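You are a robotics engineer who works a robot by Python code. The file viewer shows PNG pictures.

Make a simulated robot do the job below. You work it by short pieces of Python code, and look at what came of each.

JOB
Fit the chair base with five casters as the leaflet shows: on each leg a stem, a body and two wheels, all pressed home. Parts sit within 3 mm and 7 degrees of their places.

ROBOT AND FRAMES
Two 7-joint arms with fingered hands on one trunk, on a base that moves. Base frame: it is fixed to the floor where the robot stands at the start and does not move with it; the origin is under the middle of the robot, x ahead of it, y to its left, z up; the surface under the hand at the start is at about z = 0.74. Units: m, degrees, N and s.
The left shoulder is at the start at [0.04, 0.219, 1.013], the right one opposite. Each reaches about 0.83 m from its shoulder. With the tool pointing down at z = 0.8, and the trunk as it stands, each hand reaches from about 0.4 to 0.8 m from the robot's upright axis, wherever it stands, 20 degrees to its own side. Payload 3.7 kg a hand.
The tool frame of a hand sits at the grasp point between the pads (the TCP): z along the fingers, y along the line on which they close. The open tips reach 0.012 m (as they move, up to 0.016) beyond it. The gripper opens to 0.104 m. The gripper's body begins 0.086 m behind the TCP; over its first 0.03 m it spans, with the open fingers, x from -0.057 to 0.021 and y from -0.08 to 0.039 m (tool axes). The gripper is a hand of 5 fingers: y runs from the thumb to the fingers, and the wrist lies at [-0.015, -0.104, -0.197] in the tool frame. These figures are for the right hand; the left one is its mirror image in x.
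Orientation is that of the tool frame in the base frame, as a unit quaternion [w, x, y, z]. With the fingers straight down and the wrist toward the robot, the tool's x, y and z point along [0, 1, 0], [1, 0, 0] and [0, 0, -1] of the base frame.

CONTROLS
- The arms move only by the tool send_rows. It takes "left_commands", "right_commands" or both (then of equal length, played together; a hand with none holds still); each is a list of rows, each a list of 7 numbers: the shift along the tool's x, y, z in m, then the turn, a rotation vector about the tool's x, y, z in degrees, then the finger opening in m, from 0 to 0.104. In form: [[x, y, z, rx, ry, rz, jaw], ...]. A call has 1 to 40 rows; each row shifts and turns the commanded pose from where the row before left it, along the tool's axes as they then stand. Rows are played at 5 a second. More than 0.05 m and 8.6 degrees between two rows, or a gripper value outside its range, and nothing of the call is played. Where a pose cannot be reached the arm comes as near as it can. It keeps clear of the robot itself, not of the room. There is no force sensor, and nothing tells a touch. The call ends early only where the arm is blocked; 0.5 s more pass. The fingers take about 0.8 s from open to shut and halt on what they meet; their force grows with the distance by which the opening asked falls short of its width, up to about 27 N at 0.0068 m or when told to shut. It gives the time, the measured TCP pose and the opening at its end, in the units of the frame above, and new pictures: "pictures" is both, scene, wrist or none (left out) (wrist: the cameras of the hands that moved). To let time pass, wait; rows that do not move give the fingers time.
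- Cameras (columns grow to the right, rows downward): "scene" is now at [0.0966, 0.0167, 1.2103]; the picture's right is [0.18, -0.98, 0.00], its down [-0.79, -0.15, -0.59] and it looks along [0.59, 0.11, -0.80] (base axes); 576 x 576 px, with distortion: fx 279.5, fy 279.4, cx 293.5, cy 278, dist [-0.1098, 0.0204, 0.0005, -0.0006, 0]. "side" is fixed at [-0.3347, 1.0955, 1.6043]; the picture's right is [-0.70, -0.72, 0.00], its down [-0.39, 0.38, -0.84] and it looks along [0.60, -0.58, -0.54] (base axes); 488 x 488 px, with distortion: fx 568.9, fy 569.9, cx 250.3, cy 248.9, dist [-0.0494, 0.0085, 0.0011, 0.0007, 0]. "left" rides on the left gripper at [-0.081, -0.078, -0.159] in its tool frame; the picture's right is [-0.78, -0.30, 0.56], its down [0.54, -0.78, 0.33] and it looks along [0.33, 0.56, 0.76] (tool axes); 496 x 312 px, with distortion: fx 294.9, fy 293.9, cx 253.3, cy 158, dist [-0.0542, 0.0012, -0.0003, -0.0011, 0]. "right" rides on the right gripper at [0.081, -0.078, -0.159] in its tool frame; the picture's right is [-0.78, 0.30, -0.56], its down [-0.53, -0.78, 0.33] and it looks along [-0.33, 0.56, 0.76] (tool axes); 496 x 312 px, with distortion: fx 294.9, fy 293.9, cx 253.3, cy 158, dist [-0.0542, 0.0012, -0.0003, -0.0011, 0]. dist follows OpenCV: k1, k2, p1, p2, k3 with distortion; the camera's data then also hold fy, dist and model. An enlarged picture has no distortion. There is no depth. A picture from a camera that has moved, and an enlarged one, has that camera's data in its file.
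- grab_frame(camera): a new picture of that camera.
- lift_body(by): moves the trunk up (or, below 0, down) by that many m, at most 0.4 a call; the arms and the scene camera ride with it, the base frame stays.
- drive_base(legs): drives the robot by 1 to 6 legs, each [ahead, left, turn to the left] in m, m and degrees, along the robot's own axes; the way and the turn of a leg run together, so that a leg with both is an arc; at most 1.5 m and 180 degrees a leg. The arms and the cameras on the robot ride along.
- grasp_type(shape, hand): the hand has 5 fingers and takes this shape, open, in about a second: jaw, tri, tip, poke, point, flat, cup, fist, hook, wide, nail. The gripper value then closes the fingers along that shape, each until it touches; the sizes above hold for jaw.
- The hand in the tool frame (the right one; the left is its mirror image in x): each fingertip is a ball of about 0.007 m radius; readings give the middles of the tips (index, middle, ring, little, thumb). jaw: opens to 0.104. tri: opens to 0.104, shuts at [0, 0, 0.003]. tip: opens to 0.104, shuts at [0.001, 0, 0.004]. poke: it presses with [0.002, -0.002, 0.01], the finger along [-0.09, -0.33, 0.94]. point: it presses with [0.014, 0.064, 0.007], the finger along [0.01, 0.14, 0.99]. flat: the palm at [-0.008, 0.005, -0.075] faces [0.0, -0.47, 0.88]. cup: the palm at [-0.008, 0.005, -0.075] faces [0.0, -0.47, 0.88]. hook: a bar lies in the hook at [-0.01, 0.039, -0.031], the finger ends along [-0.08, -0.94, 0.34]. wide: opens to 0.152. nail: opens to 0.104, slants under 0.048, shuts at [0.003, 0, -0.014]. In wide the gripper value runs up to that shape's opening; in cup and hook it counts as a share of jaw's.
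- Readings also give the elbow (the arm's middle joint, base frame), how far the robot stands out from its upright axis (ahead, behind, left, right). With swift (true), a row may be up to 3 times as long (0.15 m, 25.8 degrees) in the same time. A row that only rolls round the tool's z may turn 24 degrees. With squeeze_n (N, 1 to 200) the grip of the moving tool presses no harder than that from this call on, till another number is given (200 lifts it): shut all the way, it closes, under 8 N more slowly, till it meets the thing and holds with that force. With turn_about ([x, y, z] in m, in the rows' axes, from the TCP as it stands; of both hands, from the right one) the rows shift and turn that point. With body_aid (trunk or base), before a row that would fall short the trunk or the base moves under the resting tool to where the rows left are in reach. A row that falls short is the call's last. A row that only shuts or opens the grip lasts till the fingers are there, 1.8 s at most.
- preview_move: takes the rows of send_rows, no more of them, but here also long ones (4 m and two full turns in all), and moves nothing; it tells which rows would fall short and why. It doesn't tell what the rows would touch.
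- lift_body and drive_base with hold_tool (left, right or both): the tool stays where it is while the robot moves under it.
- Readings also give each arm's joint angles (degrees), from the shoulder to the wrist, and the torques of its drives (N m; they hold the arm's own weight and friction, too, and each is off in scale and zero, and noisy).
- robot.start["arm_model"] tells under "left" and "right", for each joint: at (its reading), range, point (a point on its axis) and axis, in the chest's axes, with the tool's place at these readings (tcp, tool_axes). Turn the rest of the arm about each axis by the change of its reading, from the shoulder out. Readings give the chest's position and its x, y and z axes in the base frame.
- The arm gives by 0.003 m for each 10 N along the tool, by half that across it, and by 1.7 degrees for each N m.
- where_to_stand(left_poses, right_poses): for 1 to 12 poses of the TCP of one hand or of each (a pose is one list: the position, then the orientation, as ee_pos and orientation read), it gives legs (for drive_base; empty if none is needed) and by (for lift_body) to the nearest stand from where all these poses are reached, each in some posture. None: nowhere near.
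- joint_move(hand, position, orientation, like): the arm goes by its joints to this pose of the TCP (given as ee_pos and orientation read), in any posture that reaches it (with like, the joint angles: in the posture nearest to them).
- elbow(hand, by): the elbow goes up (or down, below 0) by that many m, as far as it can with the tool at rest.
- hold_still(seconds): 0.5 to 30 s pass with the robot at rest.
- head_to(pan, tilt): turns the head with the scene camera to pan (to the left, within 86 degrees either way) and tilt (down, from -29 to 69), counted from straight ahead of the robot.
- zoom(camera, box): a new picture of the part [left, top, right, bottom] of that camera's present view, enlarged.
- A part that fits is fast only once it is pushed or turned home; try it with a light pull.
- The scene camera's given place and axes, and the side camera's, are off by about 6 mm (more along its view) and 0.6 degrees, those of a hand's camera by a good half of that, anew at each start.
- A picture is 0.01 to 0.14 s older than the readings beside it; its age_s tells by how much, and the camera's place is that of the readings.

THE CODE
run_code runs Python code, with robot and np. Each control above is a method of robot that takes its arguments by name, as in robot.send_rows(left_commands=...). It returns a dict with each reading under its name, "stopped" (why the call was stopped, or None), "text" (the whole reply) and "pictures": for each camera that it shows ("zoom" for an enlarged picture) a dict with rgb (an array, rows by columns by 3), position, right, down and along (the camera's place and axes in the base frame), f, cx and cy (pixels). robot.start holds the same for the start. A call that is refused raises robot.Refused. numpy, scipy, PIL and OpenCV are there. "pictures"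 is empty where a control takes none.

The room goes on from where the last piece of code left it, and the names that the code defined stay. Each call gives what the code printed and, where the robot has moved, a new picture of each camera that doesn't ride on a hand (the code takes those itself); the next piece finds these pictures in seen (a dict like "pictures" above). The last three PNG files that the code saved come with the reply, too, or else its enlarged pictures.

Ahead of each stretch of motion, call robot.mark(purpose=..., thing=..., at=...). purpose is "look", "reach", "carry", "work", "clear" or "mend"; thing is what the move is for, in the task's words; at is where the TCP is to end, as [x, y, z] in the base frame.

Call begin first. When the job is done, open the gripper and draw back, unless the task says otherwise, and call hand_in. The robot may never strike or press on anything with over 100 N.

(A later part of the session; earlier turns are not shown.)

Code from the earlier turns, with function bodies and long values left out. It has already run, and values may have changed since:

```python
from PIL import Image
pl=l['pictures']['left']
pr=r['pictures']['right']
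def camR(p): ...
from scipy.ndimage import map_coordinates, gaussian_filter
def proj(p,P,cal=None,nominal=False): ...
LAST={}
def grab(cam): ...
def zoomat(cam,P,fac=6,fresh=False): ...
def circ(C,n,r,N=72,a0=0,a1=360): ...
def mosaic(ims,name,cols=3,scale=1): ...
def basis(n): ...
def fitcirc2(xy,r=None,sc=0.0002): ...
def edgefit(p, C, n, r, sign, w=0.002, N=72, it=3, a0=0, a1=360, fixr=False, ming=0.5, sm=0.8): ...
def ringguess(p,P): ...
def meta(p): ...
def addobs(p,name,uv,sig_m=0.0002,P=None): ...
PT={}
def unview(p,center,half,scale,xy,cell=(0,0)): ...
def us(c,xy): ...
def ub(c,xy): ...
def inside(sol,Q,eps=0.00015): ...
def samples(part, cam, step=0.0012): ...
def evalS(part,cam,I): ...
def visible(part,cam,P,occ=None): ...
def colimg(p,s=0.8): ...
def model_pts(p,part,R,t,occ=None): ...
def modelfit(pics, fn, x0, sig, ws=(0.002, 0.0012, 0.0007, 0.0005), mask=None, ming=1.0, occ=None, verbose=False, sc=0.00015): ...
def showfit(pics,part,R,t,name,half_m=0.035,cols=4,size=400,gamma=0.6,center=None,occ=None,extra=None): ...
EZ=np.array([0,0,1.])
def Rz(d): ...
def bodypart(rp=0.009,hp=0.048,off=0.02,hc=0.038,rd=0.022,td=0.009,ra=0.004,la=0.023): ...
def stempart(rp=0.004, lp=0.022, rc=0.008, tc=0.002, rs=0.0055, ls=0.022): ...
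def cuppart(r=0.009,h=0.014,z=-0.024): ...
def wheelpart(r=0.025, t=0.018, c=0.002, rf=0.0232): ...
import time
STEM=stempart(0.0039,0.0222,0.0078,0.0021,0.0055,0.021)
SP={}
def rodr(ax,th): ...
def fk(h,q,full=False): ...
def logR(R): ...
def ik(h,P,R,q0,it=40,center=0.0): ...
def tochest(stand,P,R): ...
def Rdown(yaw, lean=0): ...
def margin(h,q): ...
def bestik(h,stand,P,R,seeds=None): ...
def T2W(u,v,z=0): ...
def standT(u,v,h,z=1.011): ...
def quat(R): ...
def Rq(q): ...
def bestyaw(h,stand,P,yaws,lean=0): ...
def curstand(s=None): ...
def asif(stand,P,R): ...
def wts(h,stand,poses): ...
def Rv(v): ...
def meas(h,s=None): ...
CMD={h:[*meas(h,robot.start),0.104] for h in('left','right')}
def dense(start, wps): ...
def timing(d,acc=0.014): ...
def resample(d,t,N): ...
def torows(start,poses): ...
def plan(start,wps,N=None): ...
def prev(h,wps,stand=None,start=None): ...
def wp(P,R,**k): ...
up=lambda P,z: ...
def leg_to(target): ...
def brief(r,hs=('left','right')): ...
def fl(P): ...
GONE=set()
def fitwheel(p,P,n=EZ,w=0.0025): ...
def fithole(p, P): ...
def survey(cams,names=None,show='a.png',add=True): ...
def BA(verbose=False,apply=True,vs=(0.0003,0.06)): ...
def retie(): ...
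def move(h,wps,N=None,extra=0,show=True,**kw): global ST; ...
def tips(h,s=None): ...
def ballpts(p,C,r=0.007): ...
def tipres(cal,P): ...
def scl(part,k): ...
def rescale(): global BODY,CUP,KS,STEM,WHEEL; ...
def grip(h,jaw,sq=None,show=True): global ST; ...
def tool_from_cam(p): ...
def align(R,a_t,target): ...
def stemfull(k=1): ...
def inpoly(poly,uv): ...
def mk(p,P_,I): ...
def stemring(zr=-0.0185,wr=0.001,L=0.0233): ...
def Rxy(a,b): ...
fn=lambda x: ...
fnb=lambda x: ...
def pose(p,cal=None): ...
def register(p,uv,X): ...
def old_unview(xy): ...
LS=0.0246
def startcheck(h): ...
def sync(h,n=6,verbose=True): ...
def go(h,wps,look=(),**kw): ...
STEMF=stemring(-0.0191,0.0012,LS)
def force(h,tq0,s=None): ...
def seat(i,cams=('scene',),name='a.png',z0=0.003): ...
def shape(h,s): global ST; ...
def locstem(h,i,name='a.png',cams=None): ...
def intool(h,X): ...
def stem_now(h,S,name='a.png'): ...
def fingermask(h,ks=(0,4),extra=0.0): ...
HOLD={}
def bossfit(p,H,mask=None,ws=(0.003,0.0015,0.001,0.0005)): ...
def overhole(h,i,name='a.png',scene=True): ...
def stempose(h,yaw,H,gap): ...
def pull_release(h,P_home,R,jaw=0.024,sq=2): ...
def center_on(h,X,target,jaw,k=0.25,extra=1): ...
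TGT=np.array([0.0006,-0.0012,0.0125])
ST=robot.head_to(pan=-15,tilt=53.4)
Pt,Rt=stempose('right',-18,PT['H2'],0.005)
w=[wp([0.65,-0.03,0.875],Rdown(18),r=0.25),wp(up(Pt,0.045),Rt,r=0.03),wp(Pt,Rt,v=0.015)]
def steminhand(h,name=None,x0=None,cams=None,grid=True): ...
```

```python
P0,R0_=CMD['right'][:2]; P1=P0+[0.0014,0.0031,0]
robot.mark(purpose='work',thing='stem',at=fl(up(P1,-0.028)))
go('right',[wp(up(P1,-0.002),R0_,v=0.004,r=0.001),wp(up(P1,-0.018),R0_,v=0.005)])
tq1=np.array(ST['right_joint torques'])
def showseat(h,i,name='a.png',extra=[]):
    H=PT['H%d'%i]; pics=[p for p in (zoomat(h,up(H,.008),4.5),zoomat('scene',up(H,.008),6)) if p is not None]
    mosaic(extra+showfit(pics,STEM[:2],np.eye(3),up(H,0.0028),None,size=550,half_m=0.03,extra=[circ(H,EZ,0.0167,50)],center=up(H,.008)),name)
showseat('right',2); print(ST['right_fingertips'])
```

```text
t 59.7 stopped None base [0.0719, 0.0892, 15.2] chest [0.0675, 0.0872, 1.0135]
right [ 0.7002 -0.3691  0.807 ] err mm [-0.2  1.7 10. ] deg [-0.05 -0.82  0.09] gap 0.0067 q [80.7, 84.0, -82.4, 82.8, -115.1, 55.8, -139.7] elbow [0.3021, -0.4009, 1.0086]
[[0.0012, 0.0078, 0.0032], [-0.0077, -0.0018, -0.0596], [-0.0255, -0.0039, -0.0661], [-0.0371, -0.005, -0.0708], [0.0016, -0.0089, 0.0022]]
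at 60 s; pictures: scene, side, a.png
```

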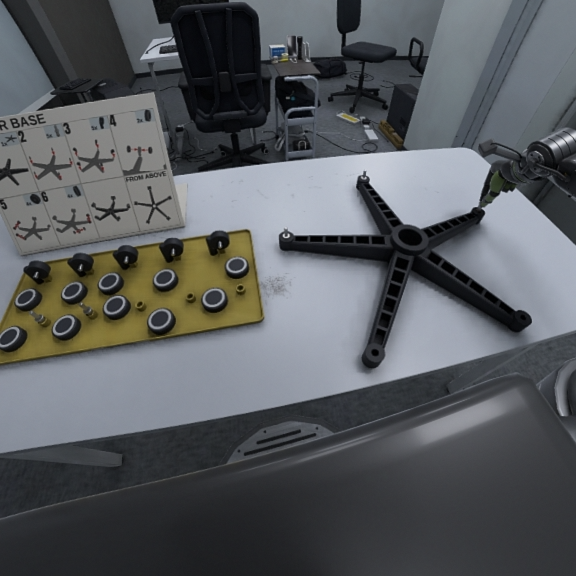

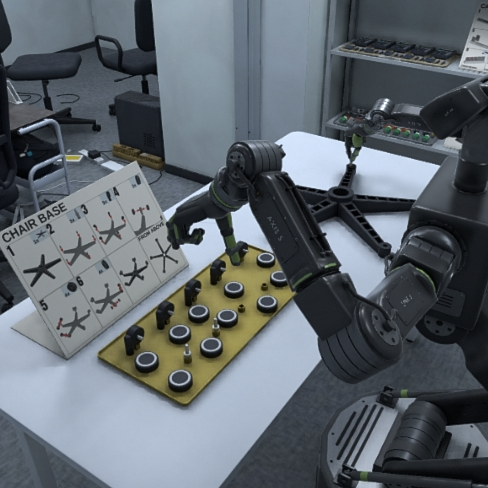

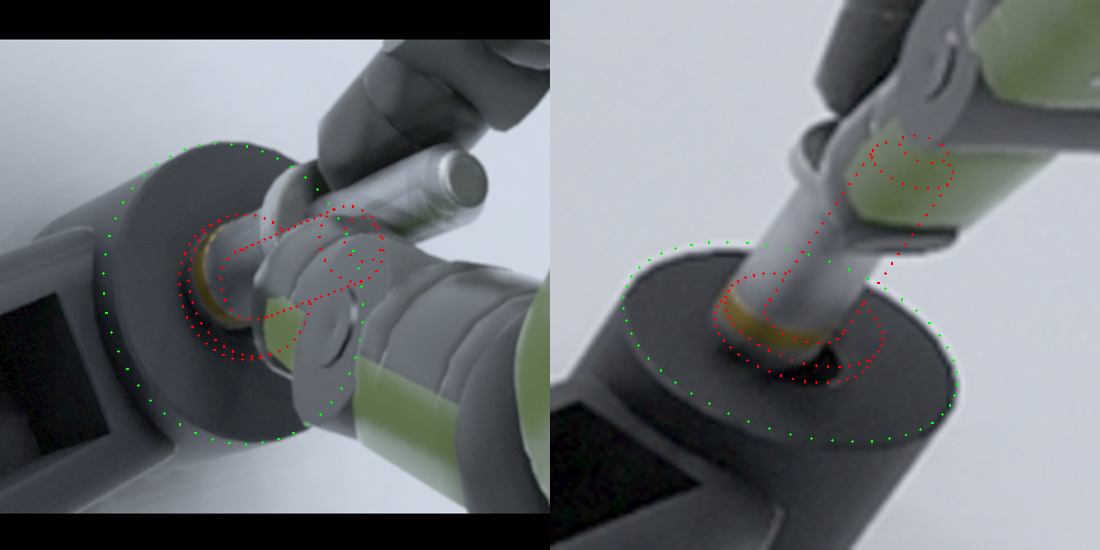

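```python
def overhole2(h,i,name='a.png',useScene=True):
    # stem against hole, each camera tied to the leg end
    H=PT['H%d'%i]; Rs,ts,ims=steminhand(h); fm=fingermask(h)
    occ=[(ts+Rs@o,Rs@a,pr) for o,a,pr in STEMF]
    m=lambda p,X,I: fm(p,X,I)&visible([],pose(p)[1],X,occ)
    pics=[zoomat(h,up(H,0.012),3.6)]+([zoomat('scene',up(H,0.012),6)] if useScene else [])
    sh=None
    for p in pics:
        X=bossfit(p,H,m); p['dt']=H-X; print(p['cam'],'tie',np.round((H-X)*1000,1))
        if sh is None: sh=H-X
    P,R=meas(h)
    fn=lambda x:(STEMF,Rxy(x[3],x[4])@Rs,x[:3])
    x,sd,dat=modelfit(pics,fn,[*(ts+sh),0,0],[.002,.002,.0015 if useScene else 0.00005,3,3],ws=(0.0015,0.001,0.0006,0.0004),mask=lambda p,X,I:fm(p,X-sh,I)&(X[:,2]>H[2]+0.0003),verbose=True)
    _,Rs,ts=fn(x); bot=ts-Rs[:,2]*LS; print('bottom - hole',np.round((bot-H)*1000,1),'axis',np.round(Rs[:,2],3),'collar in tool',np.round((ts-sh-P)@R*1000,1))
    showfit(pics,STEMF,Rs,ts,name,size=600,half_m=0.028,center=up(H,0.012),extra=[circ(H,EZ,0.0067,30),circ(H,EZ,0.0167,50)])
    return Rs,ts,bot-H,sh
HOLD['right'][2]=0.0105
Rs,ts,e,sh=overhole2('right',2)
```

```text
inl [('right', 75, 82)]
in hand: collar mm [-2.3  3.1 10.5] tilt [3.6 0.5] world axis [ 0.009 -0.015  1.   ]
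inl [('right', 99, 102)]
right tie [-0.4  1.1  0. ]
inl [('scene', 114, 118)]
scene tie [ 1.5 -0.7  0. ]
inl [('right', 80, 86), ('scene', 71, 75)]
bottom - hole [-0.2  4.   0.2] axis [ 0.002 -0.001  1.   ] collar in tool [-1.2  2.   8.2]
at 60 s; pictures: a.png
```

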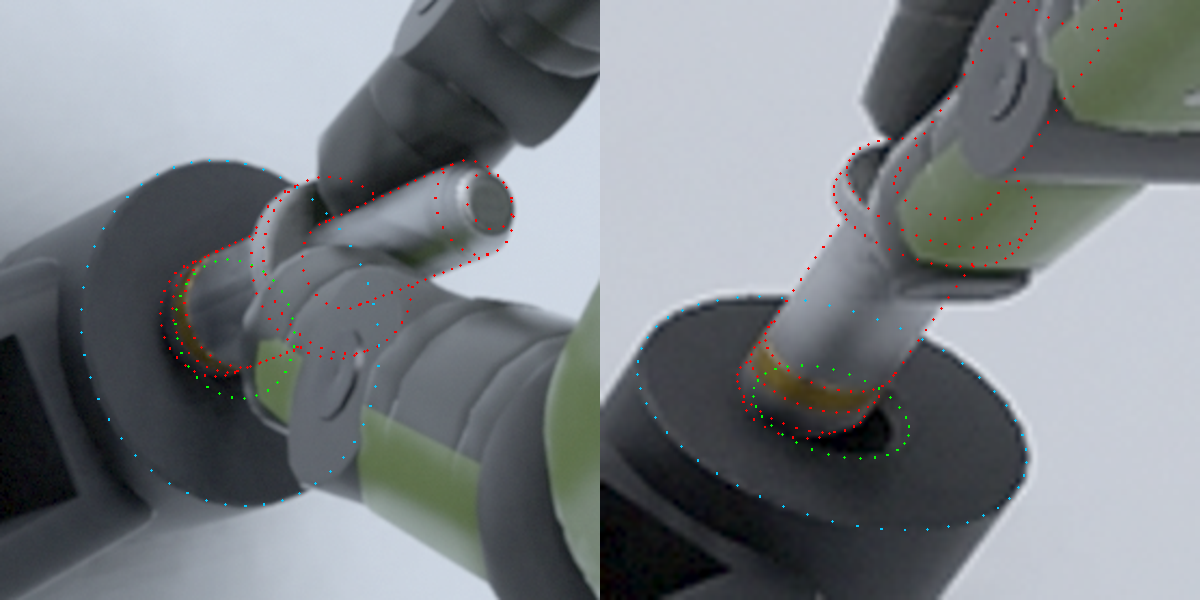

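```python
MOUNT={}
for h,p in (('left',pl),('right',pr)):
    P,R=meas(h,robot.start); Rc=camR(p); MOUNT[h]=((np.array(p['position'])-P)@R,R.T@Rc); print(h,MOUNT[h][0],MOUNT[h][1].T)
NOW={}
def settle(h,n=6):
    a=grab(h)
    for k in range(n):
        b=grab(h)
        if np.abs(np.array(a['position'])-b['position']).max()<0.00025: break
        a=b; time.sleep(0.2)
    for c in list(LAST):
        if c!=h: del LAST[c]
    return meas(h)
_meas=meas
def meas(h,s=None):
    if s is None and h in LAST:
        p=LAST[h]; R=camR(p)@MOUNT[h][1].T; return np.array(p['position'])-R@MOUNT[h][0],R
    return _meas(h,s)
P,R=settle('right'); print(P,P-_meas('right')[0],(P-CMD['right'][0])*1000)
Rs,ts,e,sh=overhole2('right',2)
```

```text
left [-0.0814 -0.0793 -0.1598] [[-0.7753 -0.2962  0.5578]
 [ 0.535  -0.7775  0.3307]
 [ 0.3357  0.5548  0.7612]]
right [ 0.0809 -0.0796 -0.1598] [[-0.7782  0.2929 -0.5555]
 [-0.5316 -0.7781  0.3345]
 [-0.3343  0.5557  0.7612]]
[ 0.7026 -0.371   0.8056] [ 0.0024 -0.0019 -0.0014] [ 2.1863 -0.2123  8.5559]
inl [('right', 71, 76)]
in hand: collar mm [-2.3  1.6 10.5] tilt [ 2.3 -0.4] world axis [-0.003  0.009  1.   ]
inl [('right', 103, 105)]
right tie [-0.4  1.1  0. ]
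inl [('scene', 110, 113)]
scene tie [ 1.5 -0.8  0. ]
inl [('right', 92, 95), ('scene', 70, 74)]
bottom - hole [-0.1  3.9  0. ] axis [ 0.004 -0.002  1.   ] collar in tool [-0.1 -0.7  6.8]
at 60 s; pictures: a.png
```

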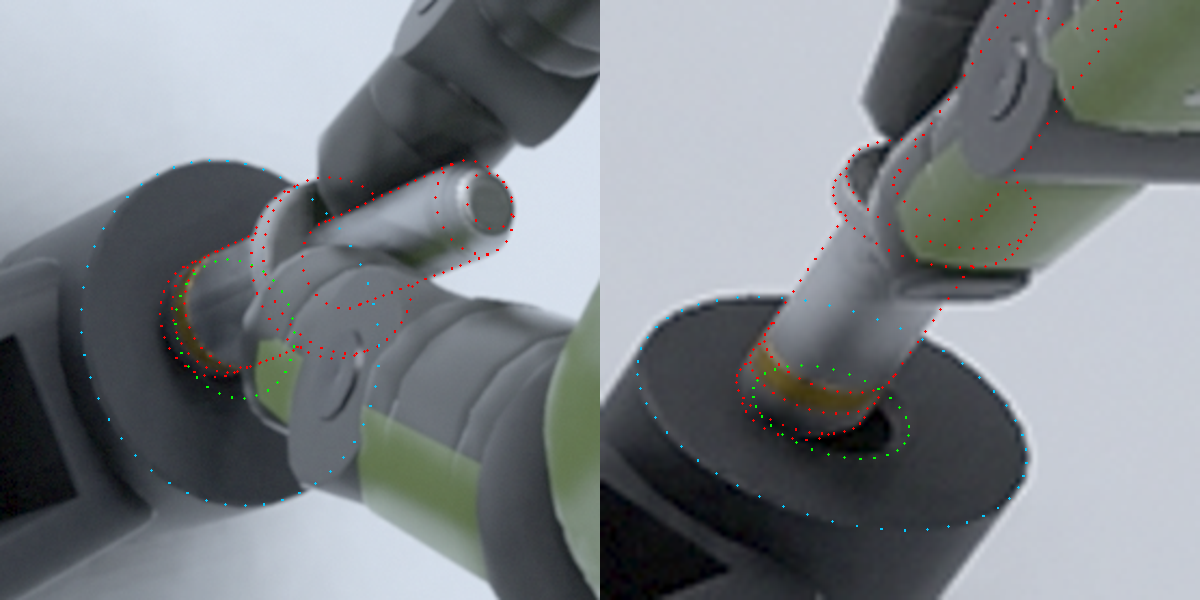

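```python
def move(h,wps,N=None,extra=0,show=True,**kw):
    global ST
    ps=plan(CMD[h],wps,N)
    ps+= [ps[-1]]*extra
    while ps:
        chunk,ps=ps[:40],ps[40:]
        rows=torows(CMD[h],chunk)
        ST=robot.send_rows(**{h+'_commands':rows},**kw); CMD[h]=list(chunk[-1]); LAST.clear()
        if ST['stopped']: print('STOPPED',ST['text'][:600]); break
    settle(h)
    if show: brief(ST,(h,))
    return ST
def brief(r,hs=('left','right')):
    print('t',r['time_s'],'stopped',r['stopped'],'chest',r['chest position'])
    for h in hs:
        P,R=meas(h); print(' ',h,P,'err mm',np.round((P-CMD[h][0])*1000,1),'deg',np.round(np.degrees(logR(R@CMD[h][1].T)),2),'gap',r[h+'_finger_gap'],'q',r[h+'_joint angles'],'elbow z',r[h+'_elbow'][2])
def grip(h,jaw,sq=None,show=True):
    global ST
    kw={} if sq is None else dict(squeeze_n=sq)
    ST=robot.send_rows(**{h+'_commands':[[0,0,0,0,0,0,float(jaw)]]},**kw); CMD[h][2]=jaw; LAST.clear(); settle(h)
    if show: brief(ST,(h,)); print(ST[h+'_fingertips'])
robot.mark(purpose='mend',thing='stem',at=fl(up(CMD['right'][0],0.012)))
C0=CMD['right'][0].copy()
go('right',[wp(up(C0,0.0105),R0_,v=0.005,r=0.001),wp(up(C0,0.0125)+[0,-0.0033,0],R0_,v=0.004)],pictures='wrist')
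p=ST['pictures']['right']; P,R=_meas('right'); print((np.array(p['position'])-P)@R,(R.T@camR(p)).T)
HOLD['right']=np.array([-0.001,0,0.008,2,0])
Rs,ts,e,sh=overhole2('right',2)
```

```text
t 60.9 stopped None chest [0.0695, 0.0844, 1.0133]
  right [ 0.7023 -0.3751  0.8077] err mm [ 1.8 -1.  -1.8] deg [-0.2   0.23  0.3 ] gap 0.0061 q [81.1, 84.1, -81.9, 82.3, -114.2, 56.9, -141.2] elbow z 1.0085
[ 0.0789 -0.0782 -0.1584] [[-0.7751  0.2985 -0.5569]
 [-0.5365 -0.7765  0.3306]
 [-0.3337  0.555   0.762 ]]
inl [('right', 106, 110)]
in hand: collar mm [ 0.6 -1.2  8. ] tilt [ 1.9 -0. ] world axis [0.002 0.005 1.   ]
inl [('right', 102, 108)]
right tie [-0.8  1.5  0. ]
inl [('scene', 108, 113)]
scene tie [ 1.5 -0.6  0. ]
inl [('right', 96, 102), ('scene', 77, 86)]
bottom - hole [-0.6  0.2 -0.6] axis [ 0.006 -0.005  1.   ] collar in tool [-0.1 -0.4  9.7]
at 61 s; pictures: scene, side, a.png
```

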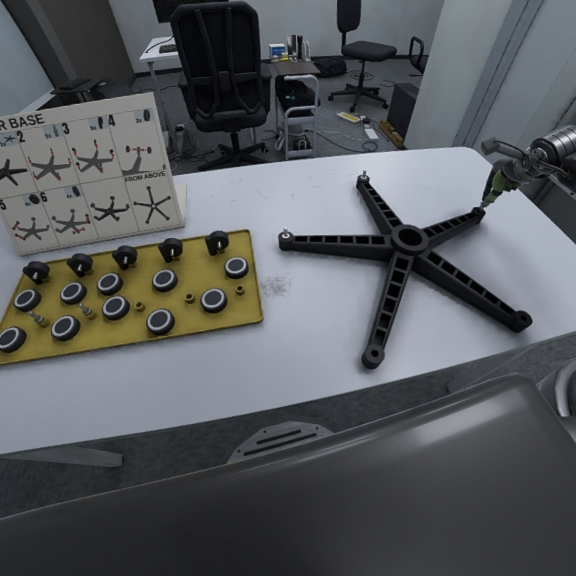

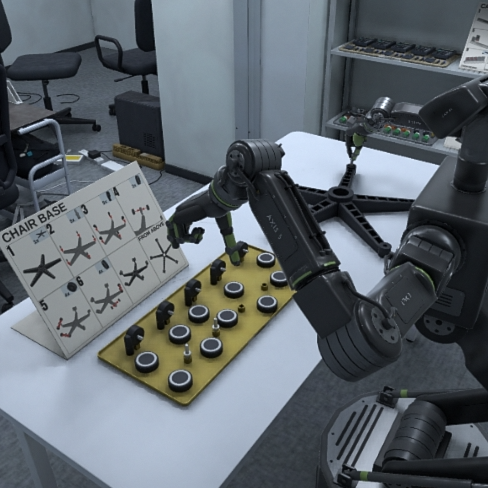

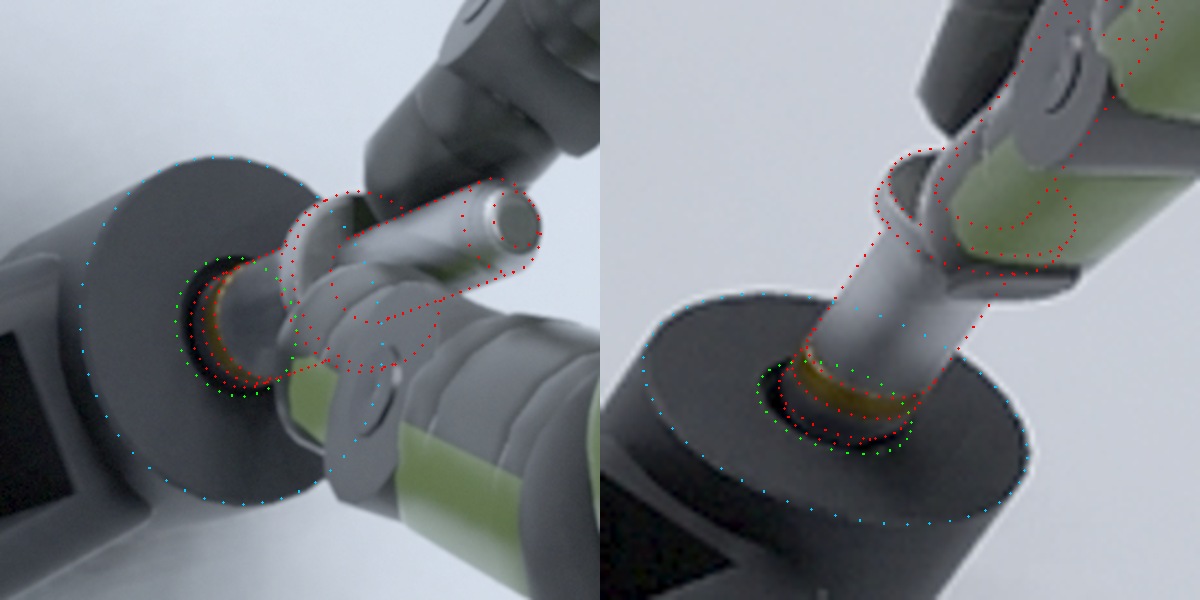

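```python
Mr=np.array([[-0.7765,0.2960,-0.5565],[-0.5345,-0.7772,0.3320],[-0.3343,0.5552,0.7616]]).T; U,_,Vt=np.linalg.svd(Mr); Mr=U@Vt
Mx=np.diag([-1.,1,1]); Ml=Mx@Mr@np.diag([-1.,1,1])
print(Ml.T)
MOUNT={'right':(np.array([0.0807,-0.0784,-0.159]),Mr),'left':(np.array([-0.0807,-0.0784,-0.159]),Ml)}
P1=CMD['right'][0]+[0.0006,-0.0003,0]; tq1=np.array(ST['right_joint torques'])
robot.mark(purpose='work',thing='stem',at=fl(up(P1,-0.024)))
go('right',[wp(up(P1,-0.02),R0_,v=0.005,r=0.002),wp(up(P1,-0.041),R0_,v=0.004)],squeeze_n=16)
print('F',force('right',tq1)); showseat('right',2)
```

```text
[[-0.7763 -0.296   0.5565]
 [ 0.5344 -0.7773  0.3321]
 [ 0.3342  0.5552  0.7616]]
t 63.2 stopped None chest [0.0658, 0.0878, 1.0127]
  right [ 0.7017 -0.3717  0.785 ] err mm [ 0.7  2.7 16.4] deg [ 0.01 -1.09  0.04] gap 0.0054 q [77.6, 83.7, -83.1, 81.5, -115.4, 51.6, -138.6] elbow z 1.0049
F [  3.6735  -0.126  -28.7025]
at 63 s; pictures: scene, side, a.png
```

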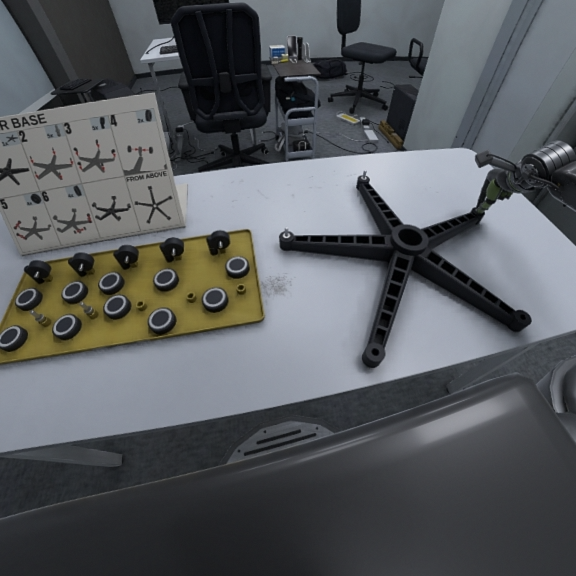

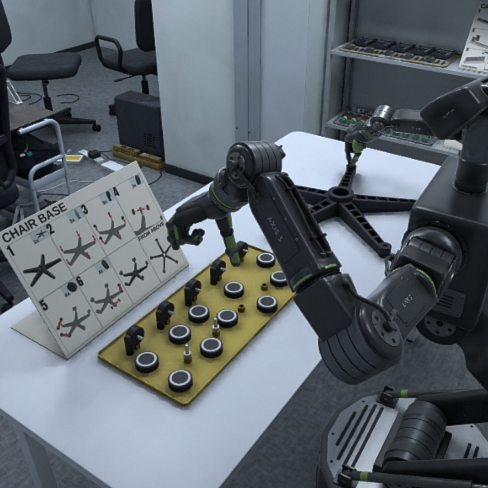

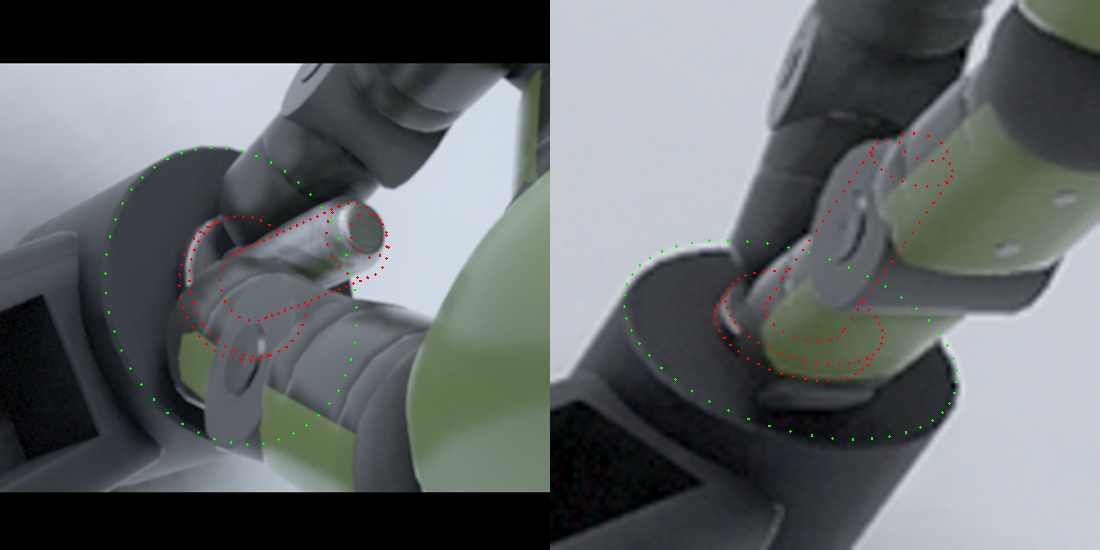

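```python
P,_=meas('right'); Ph=np.r_[P1[:2],P[2]]
pull_release('right',Ph,R0_)
seat(2,('right',),'a.png')
GONE.add('H2')
Rg=Rdown(72); G=up(SP[3],0.012)-Rg@TGT*[1,1,0]
robot.mark(purpose='reach',thing='stem',at=fl(G))
w=[wp(up(Ph,0.014),R0_,jaw=0.016,v=0.01,r=0.003),wp(up(Ph,0.08),R0_,jaw=0.024,r=0.04),wp([0.62,0.0,0.88],Rdown(25),r=0.25),wp(up(G,0.075),Rg,r=0.04),wp(G,Rg,jaw=0.016,v=0.02)]
go('right',w)
X=stem_now('right',SP[3],'b.png')
```

```text
t 64.5 stopped None chest [0.0717, 0.0857, 1.0123]
  right [ 0.701  -0.3729  0.7907] err mm [-0.   1.4 -2.3] deg [-0.09  0.12  0.14] gap 0.0033 q [78.4, 83.8, -82.0, 82.0, -114.7, 54.3, -139.8] elbow z 1.0047
after pull [0.0011, 0.0104, 0.0054] [0.0007, -0.0099, 0.0027]
right leg 2 dxy [-0.43 -0.39] collar top above boss 3.36 mm
t 71.8 stopped None chest [0.0694, 0.0889, 1.0143]
  right [0.4065 0.4939 0.7815] err mm [-0.3 -1.7  1.5] deg [-0.05  0.15 -0.11] gap 0.0149 q [87.0, -22.3, -93.6, 59.0, -109.4, 53.5, -148.2] elbow z 1.0003
stem in tool [-0.6  0.5 13.5] tips [[-0.5, 15.2, 3.7], [-0.2, -16.1, 2.3]]
at 72 s; pictures: scene, side, a.png, b.png
```

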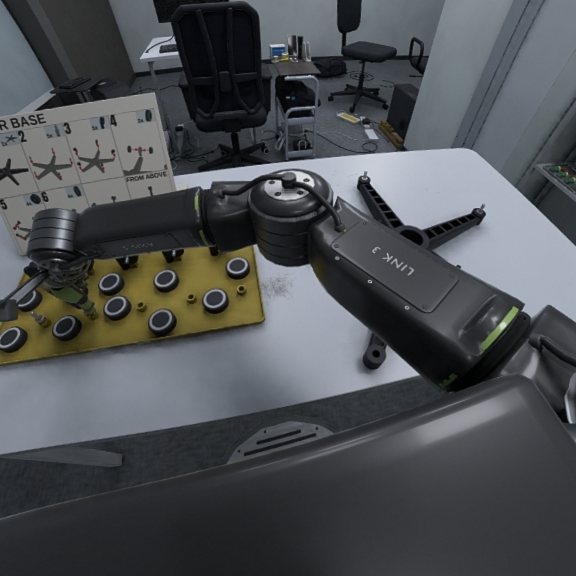

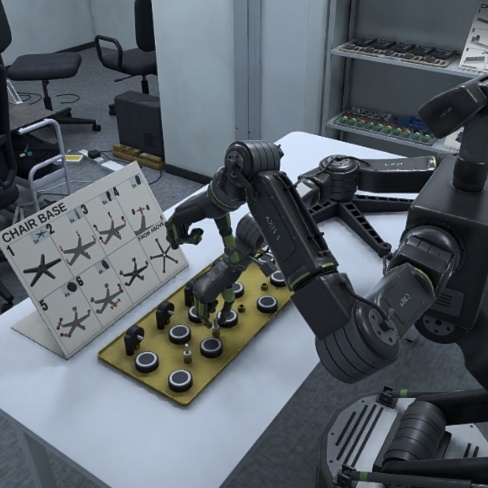

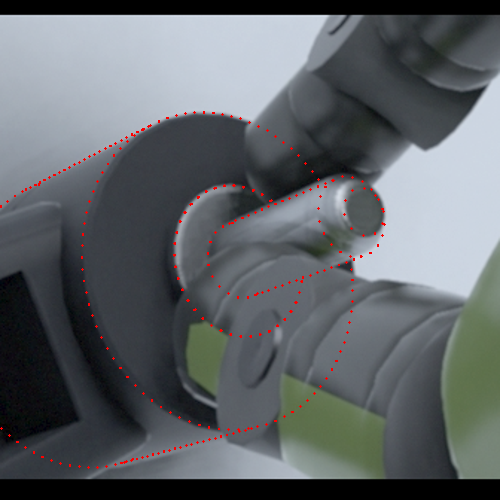

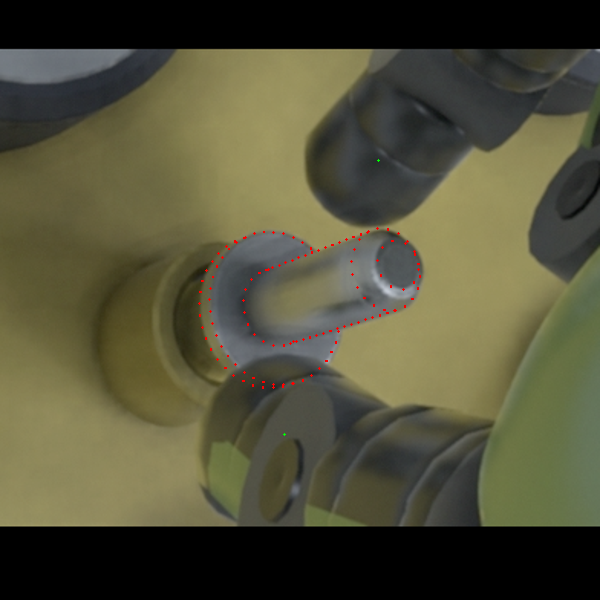

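```python
grip('right',0,10)
steminhand('right','a.png',x0=[0,0,0.013,0,0])
C=CMD['right'][0].copy(); Rc=CMD['right'][1]
for y in (-40,-20,0,20,40):
  for via in ([0.60,-0.12,0.87],[0.66,-0.2,0.87]):
    Pt,Rt=stempose('right',y,PT['H3'],0.005)
    print(y,via,prev('right',[wp(up(C,0.07),Rc),wp(via,Rdown(min(y+10,15)),r=0.25),wp(up(Pt,0.04),Rt),wp(up(Pt,-0.05),Rt)])[:150])
```

```text
t 73.1 stopped None chest [0.0695, 0.089, 1.0143]
  right [0.4065 0.4941 0.7813] err mm [-0.2 -1.5  1.3] deg [-0.06  0.18 -0.13] gap 0.0051 q [87.0, -22.3, -93.6, 58.9, -109.4, 53.5, -148.2] elbow z 1.0003
[[0.003, 0.0071, 0.0043], [-0.0074, -0.0043, -0.0525], [-0.0254, -0.0066, -0.0593], [-0.036, -0.007, -0.066], [-0.0006, -0.0107, 0.0025]]
inl [('right', 76, 82)]
in hand: collar mm [-0.  -0.2 13. ] tilt [-0.7 -0.3] world axis [-0.005 -0.009  1.   ]
-40 [0.6, -0.12, 0.87] 30 rows: every row is in reach
-40 [0.66, -0.2, 0.87] 32 rows: right hand would fall short: row 29 (row 29: joint 4 at its end (1 is at the shoulder); short by 0.011 m and 0.0 degrees; another posture of 
-20 [0.6, -0.12, 0.87] 30 rows: every row is in reach
-20 [0.66, -0.2, 0.87] 32 rows: every row is in reach
0 [0.6, -0.12, 0.87] 30 rows: every row is in reach
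0 [0.66, -0.2, 0.87] 32 rows: every row is in reach
20 [0.6, -0.12, 0.87] 30 rows: right hand would fall short: row 25, 26, 27 (row 25: joint 7 at its end (1 is at the shoulder); short by 0.035 m and 1.0 degrees; another pos
20 [0.66, -0.2, 0.87] 32 rows: right hand would fall short: row 26, 27, 28, 29 (row 26: joint 7 at its end (1 is at the shoulder); short by 0.025 m and 1.0 degrees; another
40 [0.6, -0.12, 0.87] 30 rows: right hand would fall short: row 23, 24, 25, 26, 27 (row 23: joint 7 at its end (1 is at the shoulder); short by 0.018 m and 2.0 degrees; ano
40 [0.66, -0.2, 0.87] 32 rows: right hand would fall short: row 24, 25, 26, 27, 28, 29 (row 24: joint 7 at its end (1 is at the shoulder); short by 0.02 m and 2.0 degrees;
at 76 s; pictures: scene, side, a.png
```

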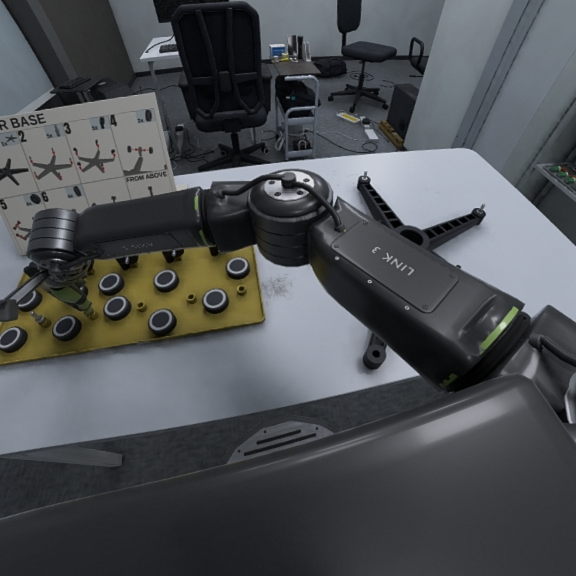

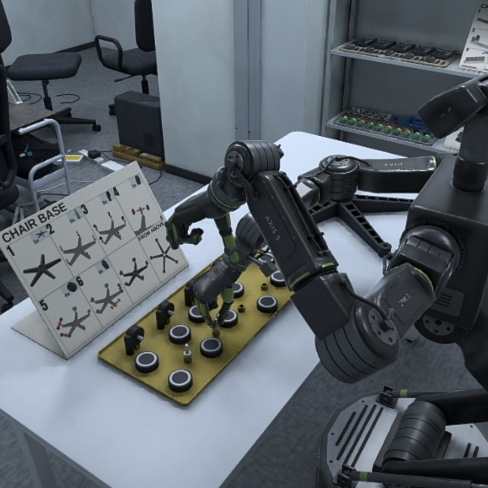

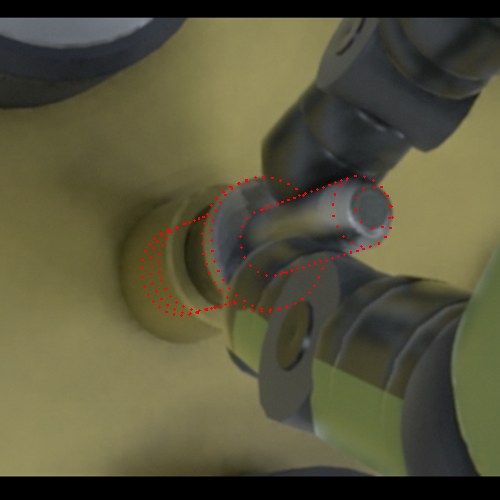

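```python
robot.mark(purpose='carry',thing='stem',at=fl(up(PT['H3'],0.04)))
Pt,Rt=stempose('right',-15,PT['H3'],0.004)
w=[wp(up(C,0.02),Rc,v=0.012,r=0.004),wp(up(C,0.085),Rc,r=0.04),wp([0.60,-0.12,0.88],Rdown(0),r=0.25),wp(up(Pt,0.05),Rt,r=0.03),wp(Pt,Rt,v=0.015)]
go('right',w,look=[wp(up(Pt,-0.05),Rt)])
Rs,ts,e,sh=overhole2('right',3)
```

```text
t 83.7 stopped None chest [0.0675, 0.0855, 1.0115]
  right [ 0.3945 -0.3434  0.814 ] err mm [-1.2 -0.3 -1.7] deg [0.18 0.12 0.01] gap 0.0036 q [108.8, 139.8, -95.1, 138.7, -111.4, 73.8, -150.3] elbow z 0.937
inl [('right', 95, 107)]
in hand: collar mm [-0.1 -1.6 13. ] tilt [ 1.  -0.2] world axis [ 0.03  -0.012  0.999]
inl [('right', 87, 88)]
right tie [ 1.4 -0.7  0. ]
inl [('scene', 98, 99)]
scene tie [ 1.  -1.7  0. ]
inl [('right', 106, 117), ('scene', 128, 133)]
bottom - hole [-2.6  0.3  3.9] axis [ 0.071 -0.004  0.997] collar in tool [ 0.8 -1.5 11.5]
at 84 s; pictures: scene, side, a.png
```

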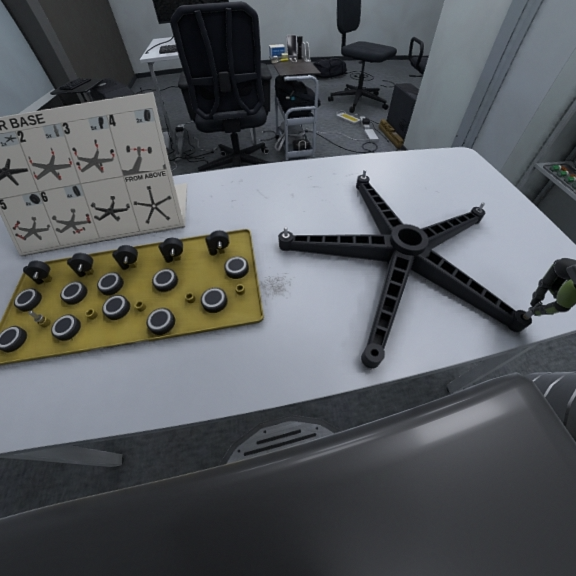

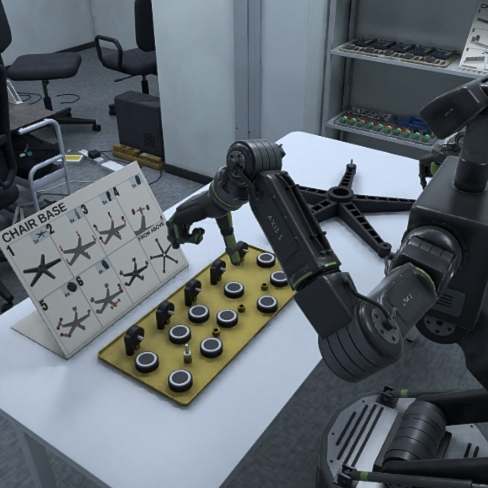

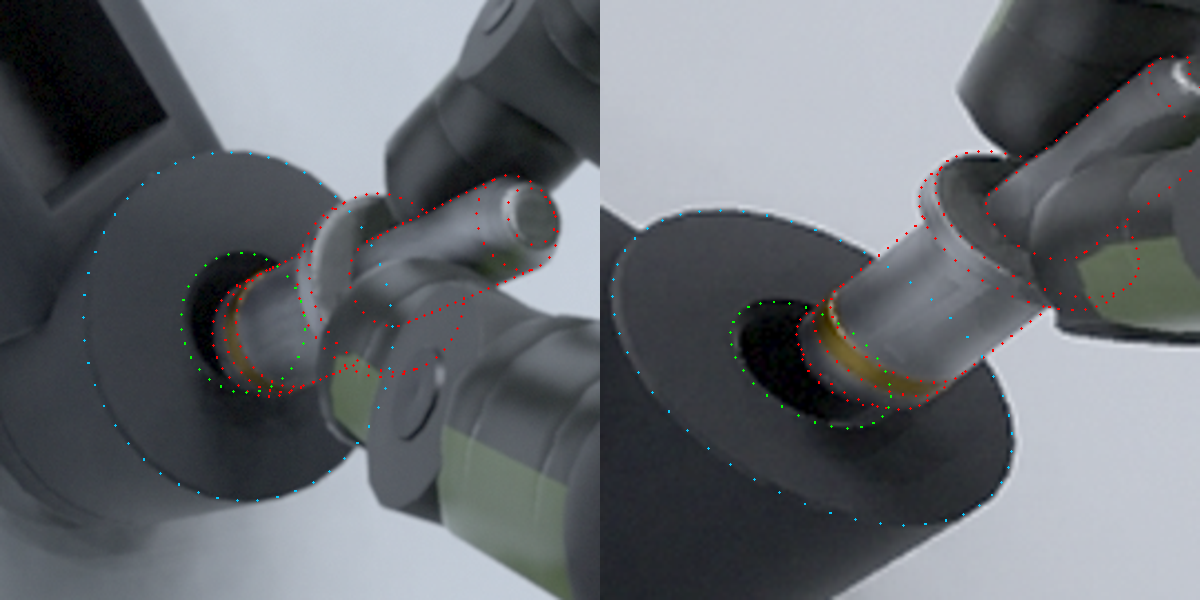

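```python
def corrected(h,Rs,bot_w,e,gain=0.85,k=0.35):
    # turn about the part's leading point so its axis stands upright, and shift it onto the hole
    P,R=meas(h); Pc,Rc=CMD[h][:2]; dR=Rv(logR(align(np.eye(3),Rs[:,2],EZ))*gain)
    Pn=Pc+(bot_w+dR@(P-bot_w)-P)-e*[1,1,0]+k*(P-Pc)*[1,1,0]
    return Pn,dR@Rc
P1,R1=corrected('right',Rs,PT['H3']+e-sh,e)
robot.mark(purpose='work',thing='stem',at=fl(up(P1,-0.028)))
go('right',[wp(up(P1,-0.002),R1,v=0.003,w=2,r=0.0005),wp(up(P1,-0.0115),R1,v=0.004)])
tq1=np.array(ST['right_joint torques'])
showseat('right',3)
```

```text
t 85.4 stopped None chest [0.0682, 0.085, 1.0122]
  right [ 0.3966 -0.3464  0.8045] err mm [ 1.  -2.9  0.2] deg [-0.14 -0.03  0.07] gap 0.0036 q [104.7, 143.2, -97.8, 139.8, -115.0, 64.3, -149.7] elbow z 0.953
at 85 s; pictures: scene, side, a.png
```

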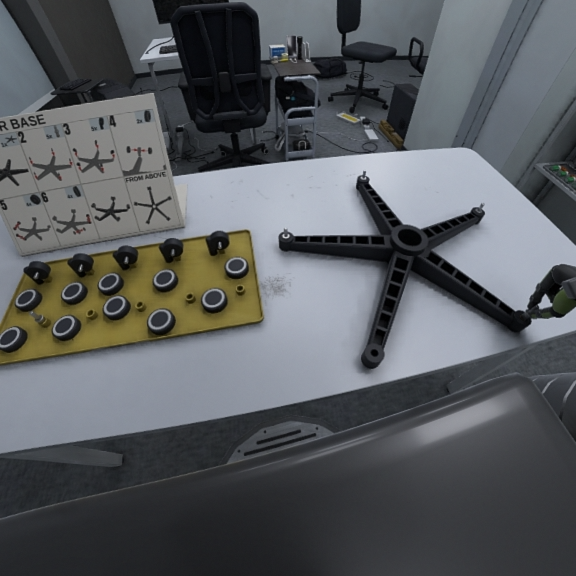

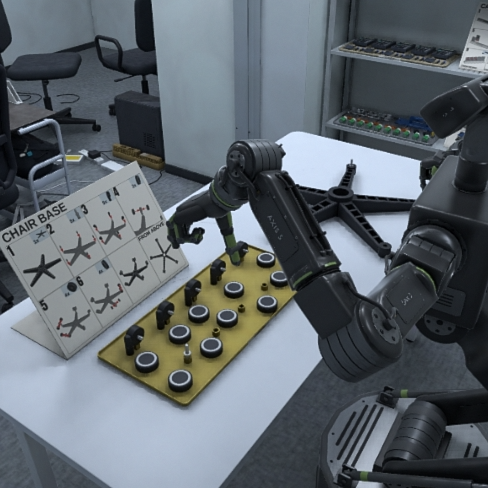

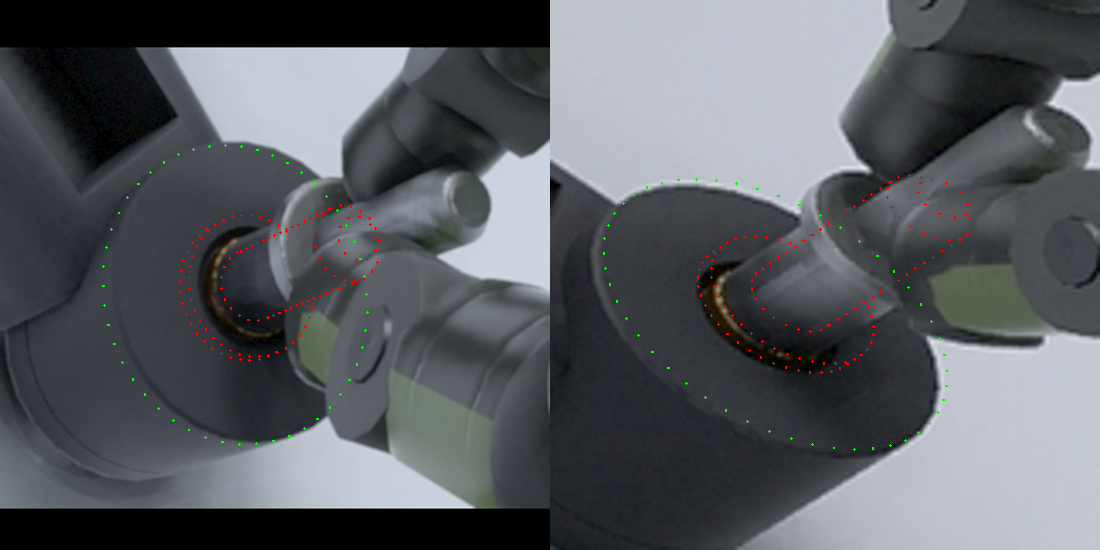

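```python
go('right',[wp(up(P1,-0.040)+[0,0.001,0],R1,v=0.004)],squeeze_n=16)
print('F',force('right',tq1)); showseat('right',3)
```

```text
t 87.5 stopped None chest [0.067, 0.0874, 1.0154]
  right [ 0.3966 -0.3417  0.7863] err mm [ 0.9  0.7 10.4] deg [-0.25 -0.42  0.15] gap 0.0041 q [91.4, 141.4, -100.5, 139.8, -121.1, 50.6, -141.1] elbow z 1.0038
F [ -6.4137   0.1942 -17.4422]
at 87 s; pictures: scene, side, a.png
```

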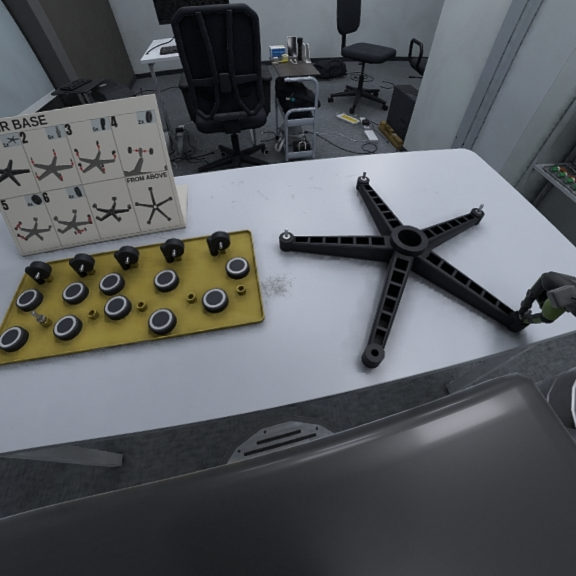

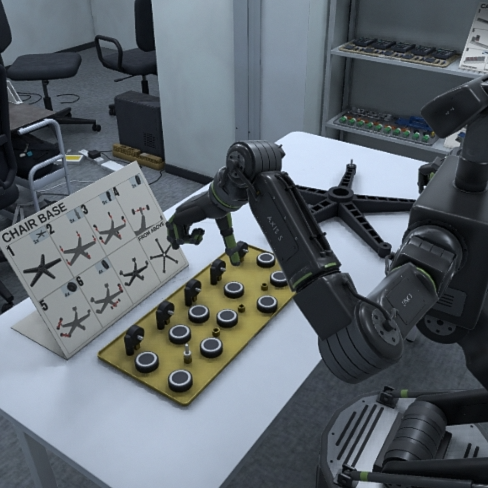

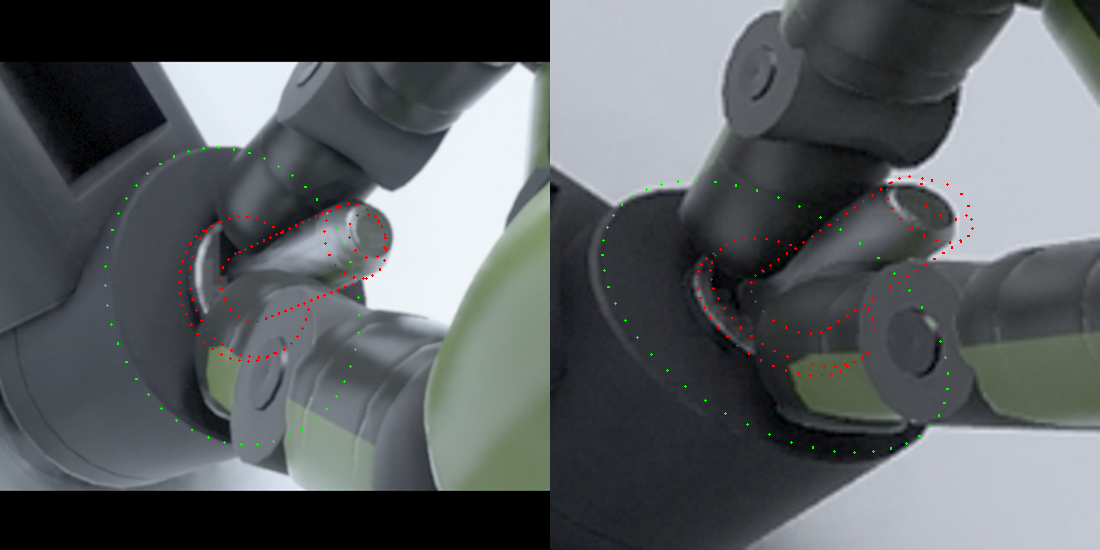

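```python
P,_=meas('right'); Ph=np.r_[CMD['right'][0][:2],P[2]]
pull_release('right',Ph,R1)
GONE.add('H3')
robot.mark(purpose='clear',thing='stem',at=fl(up(Ph,0.11)+[0.06,0,0]))
go('right',[wp(up(Ph,0.014),R1,jaw=0.016,v=0.01,r=0.003),wp(up(Ph,0.06)+[0.003,0,0],R1,jaw=0.03,r=0.03),wp(up(Ph,0.11)+[0.07,0,0],Rdown(-20),jaw=0.04)])
for i in (0,1,2,3): seat(i,('scene',),'s%d.png'%i)
mosaic([Image.open('s%d.png'%i) for i in range(4)],'a.png',cols=4,scale=0.7)
sync('left')
robot.mark(purpose='reach',thing='stem',at=fl(up(SP[4],0.012)))
shape('left','tip')
Rg=Rdown(10); G=up(SP[4],0.012)-Rg@(TGT*[-1,1,0])
go('left',[wp(up(G,0.045),Rg,jaw=0.03)],look=[wp(G,Rg)]); print(ST['left_fingertips'])
survey(['left','scene'],show=None)
locstem('left',4,'b.png')
```

```text
t 88.5 stopped None chest [0.0697, 0.0852, 1.0139]
  right [ 0.3956 -0.3429  0.7933] err mm [-0.1 -0.4 -1. ] deg [ 0.07 -0.09  0.04] gap 0.0032 q [90.1, 141.9, -97.7, 140.2, -118.4, 51.2, -141.8] elbow z 1.0111
after pull [0.0011, 0.0083, 0.0051] [-0.0011, -0.0106, 0.0036]
t 90.4 stopped None chest [0.0686, 0.0856, 1.0169]
  right [ 0.4653 -0.3438  0.896 ] err mm [-0.4 -1.3 -0.3] deg [0.2  0.05 0.15] gap 0.0394 q [82.7, 122.8, -68.8, 129.8, -103.1, 72.4, -133.7] elbow z 1.0464
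scene leg 0 dxy [0.57 0.53] collar top above boss 2.78 mm
scene leg 1 dxy [-0.46 -0.08] collar top above boss 2.73 mm
scene leg 2 dxy [-1.51  0.77] collar top above boss 3.06 mm
scene leg 3 dxy [-1.18  1.63] collar top above boss 2.74 mm
sync left dP [ 0.  -0.1  0.1] dR [-0.17  0.04  0.05] vs meas [ 2.2 -0.6 -0.2] [-0.    0.08 -0.14] rms 0.84
0.0984 [[-0.0006, 0.0581, 0.0022], [0.0091, -0.0038, -0.0417], [0.0246, -0.0075, -0.0537], [0.0358, -0.0083, -0.0608], [0.0006, -0.0592, 0.0018]]
t 94.4 stopped None chest [0.0693, 0.0862, 1.014]
  left [0.3866 0.5932 0.8264] err mm [1.  0.  1.4] deg [ 0.06 -0.18 -0.03] gap 0.0299 q [-10.8, 95.6, 8.3, 114.2, 79.0, -50.9, 25.2] elbow z 1.044
[[-0.0009, 0.0208, 0.0034], [0.0083, -0.004, -0.0468], [0.0252, -0.0071, -0.0558], [0.0375, -0.0084, -0.0617], [0.0, -0.0231, 0.0026]]
left W4 [ 0.87 -0.36] | left W6 [ 0.86 -0.26] | left W7 [ 0.81 -0.29] | 
scene W0 [-0.09  0.33] | scene W1 [-0.06  0.33] | scene W2 [-0.    0.42] | scene W3 [-0.08  0.35] | scene W4 [-0.05  0.35] | scene W5 [-0.17  0.21] | scene W6 [-0.07  0.32] | scene W7 [-0.07  0.22] | scene W8 [0.   0.29] | scene W9 [-0.08  0.33] | scene H4 [0.58 1.25] | 
left stem 4 [ 0.75 -0.21]
scene stem 4 [-0.05  0.38]
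at 94 s; pictures: scene, side, s3.png, a.png, b.png
```

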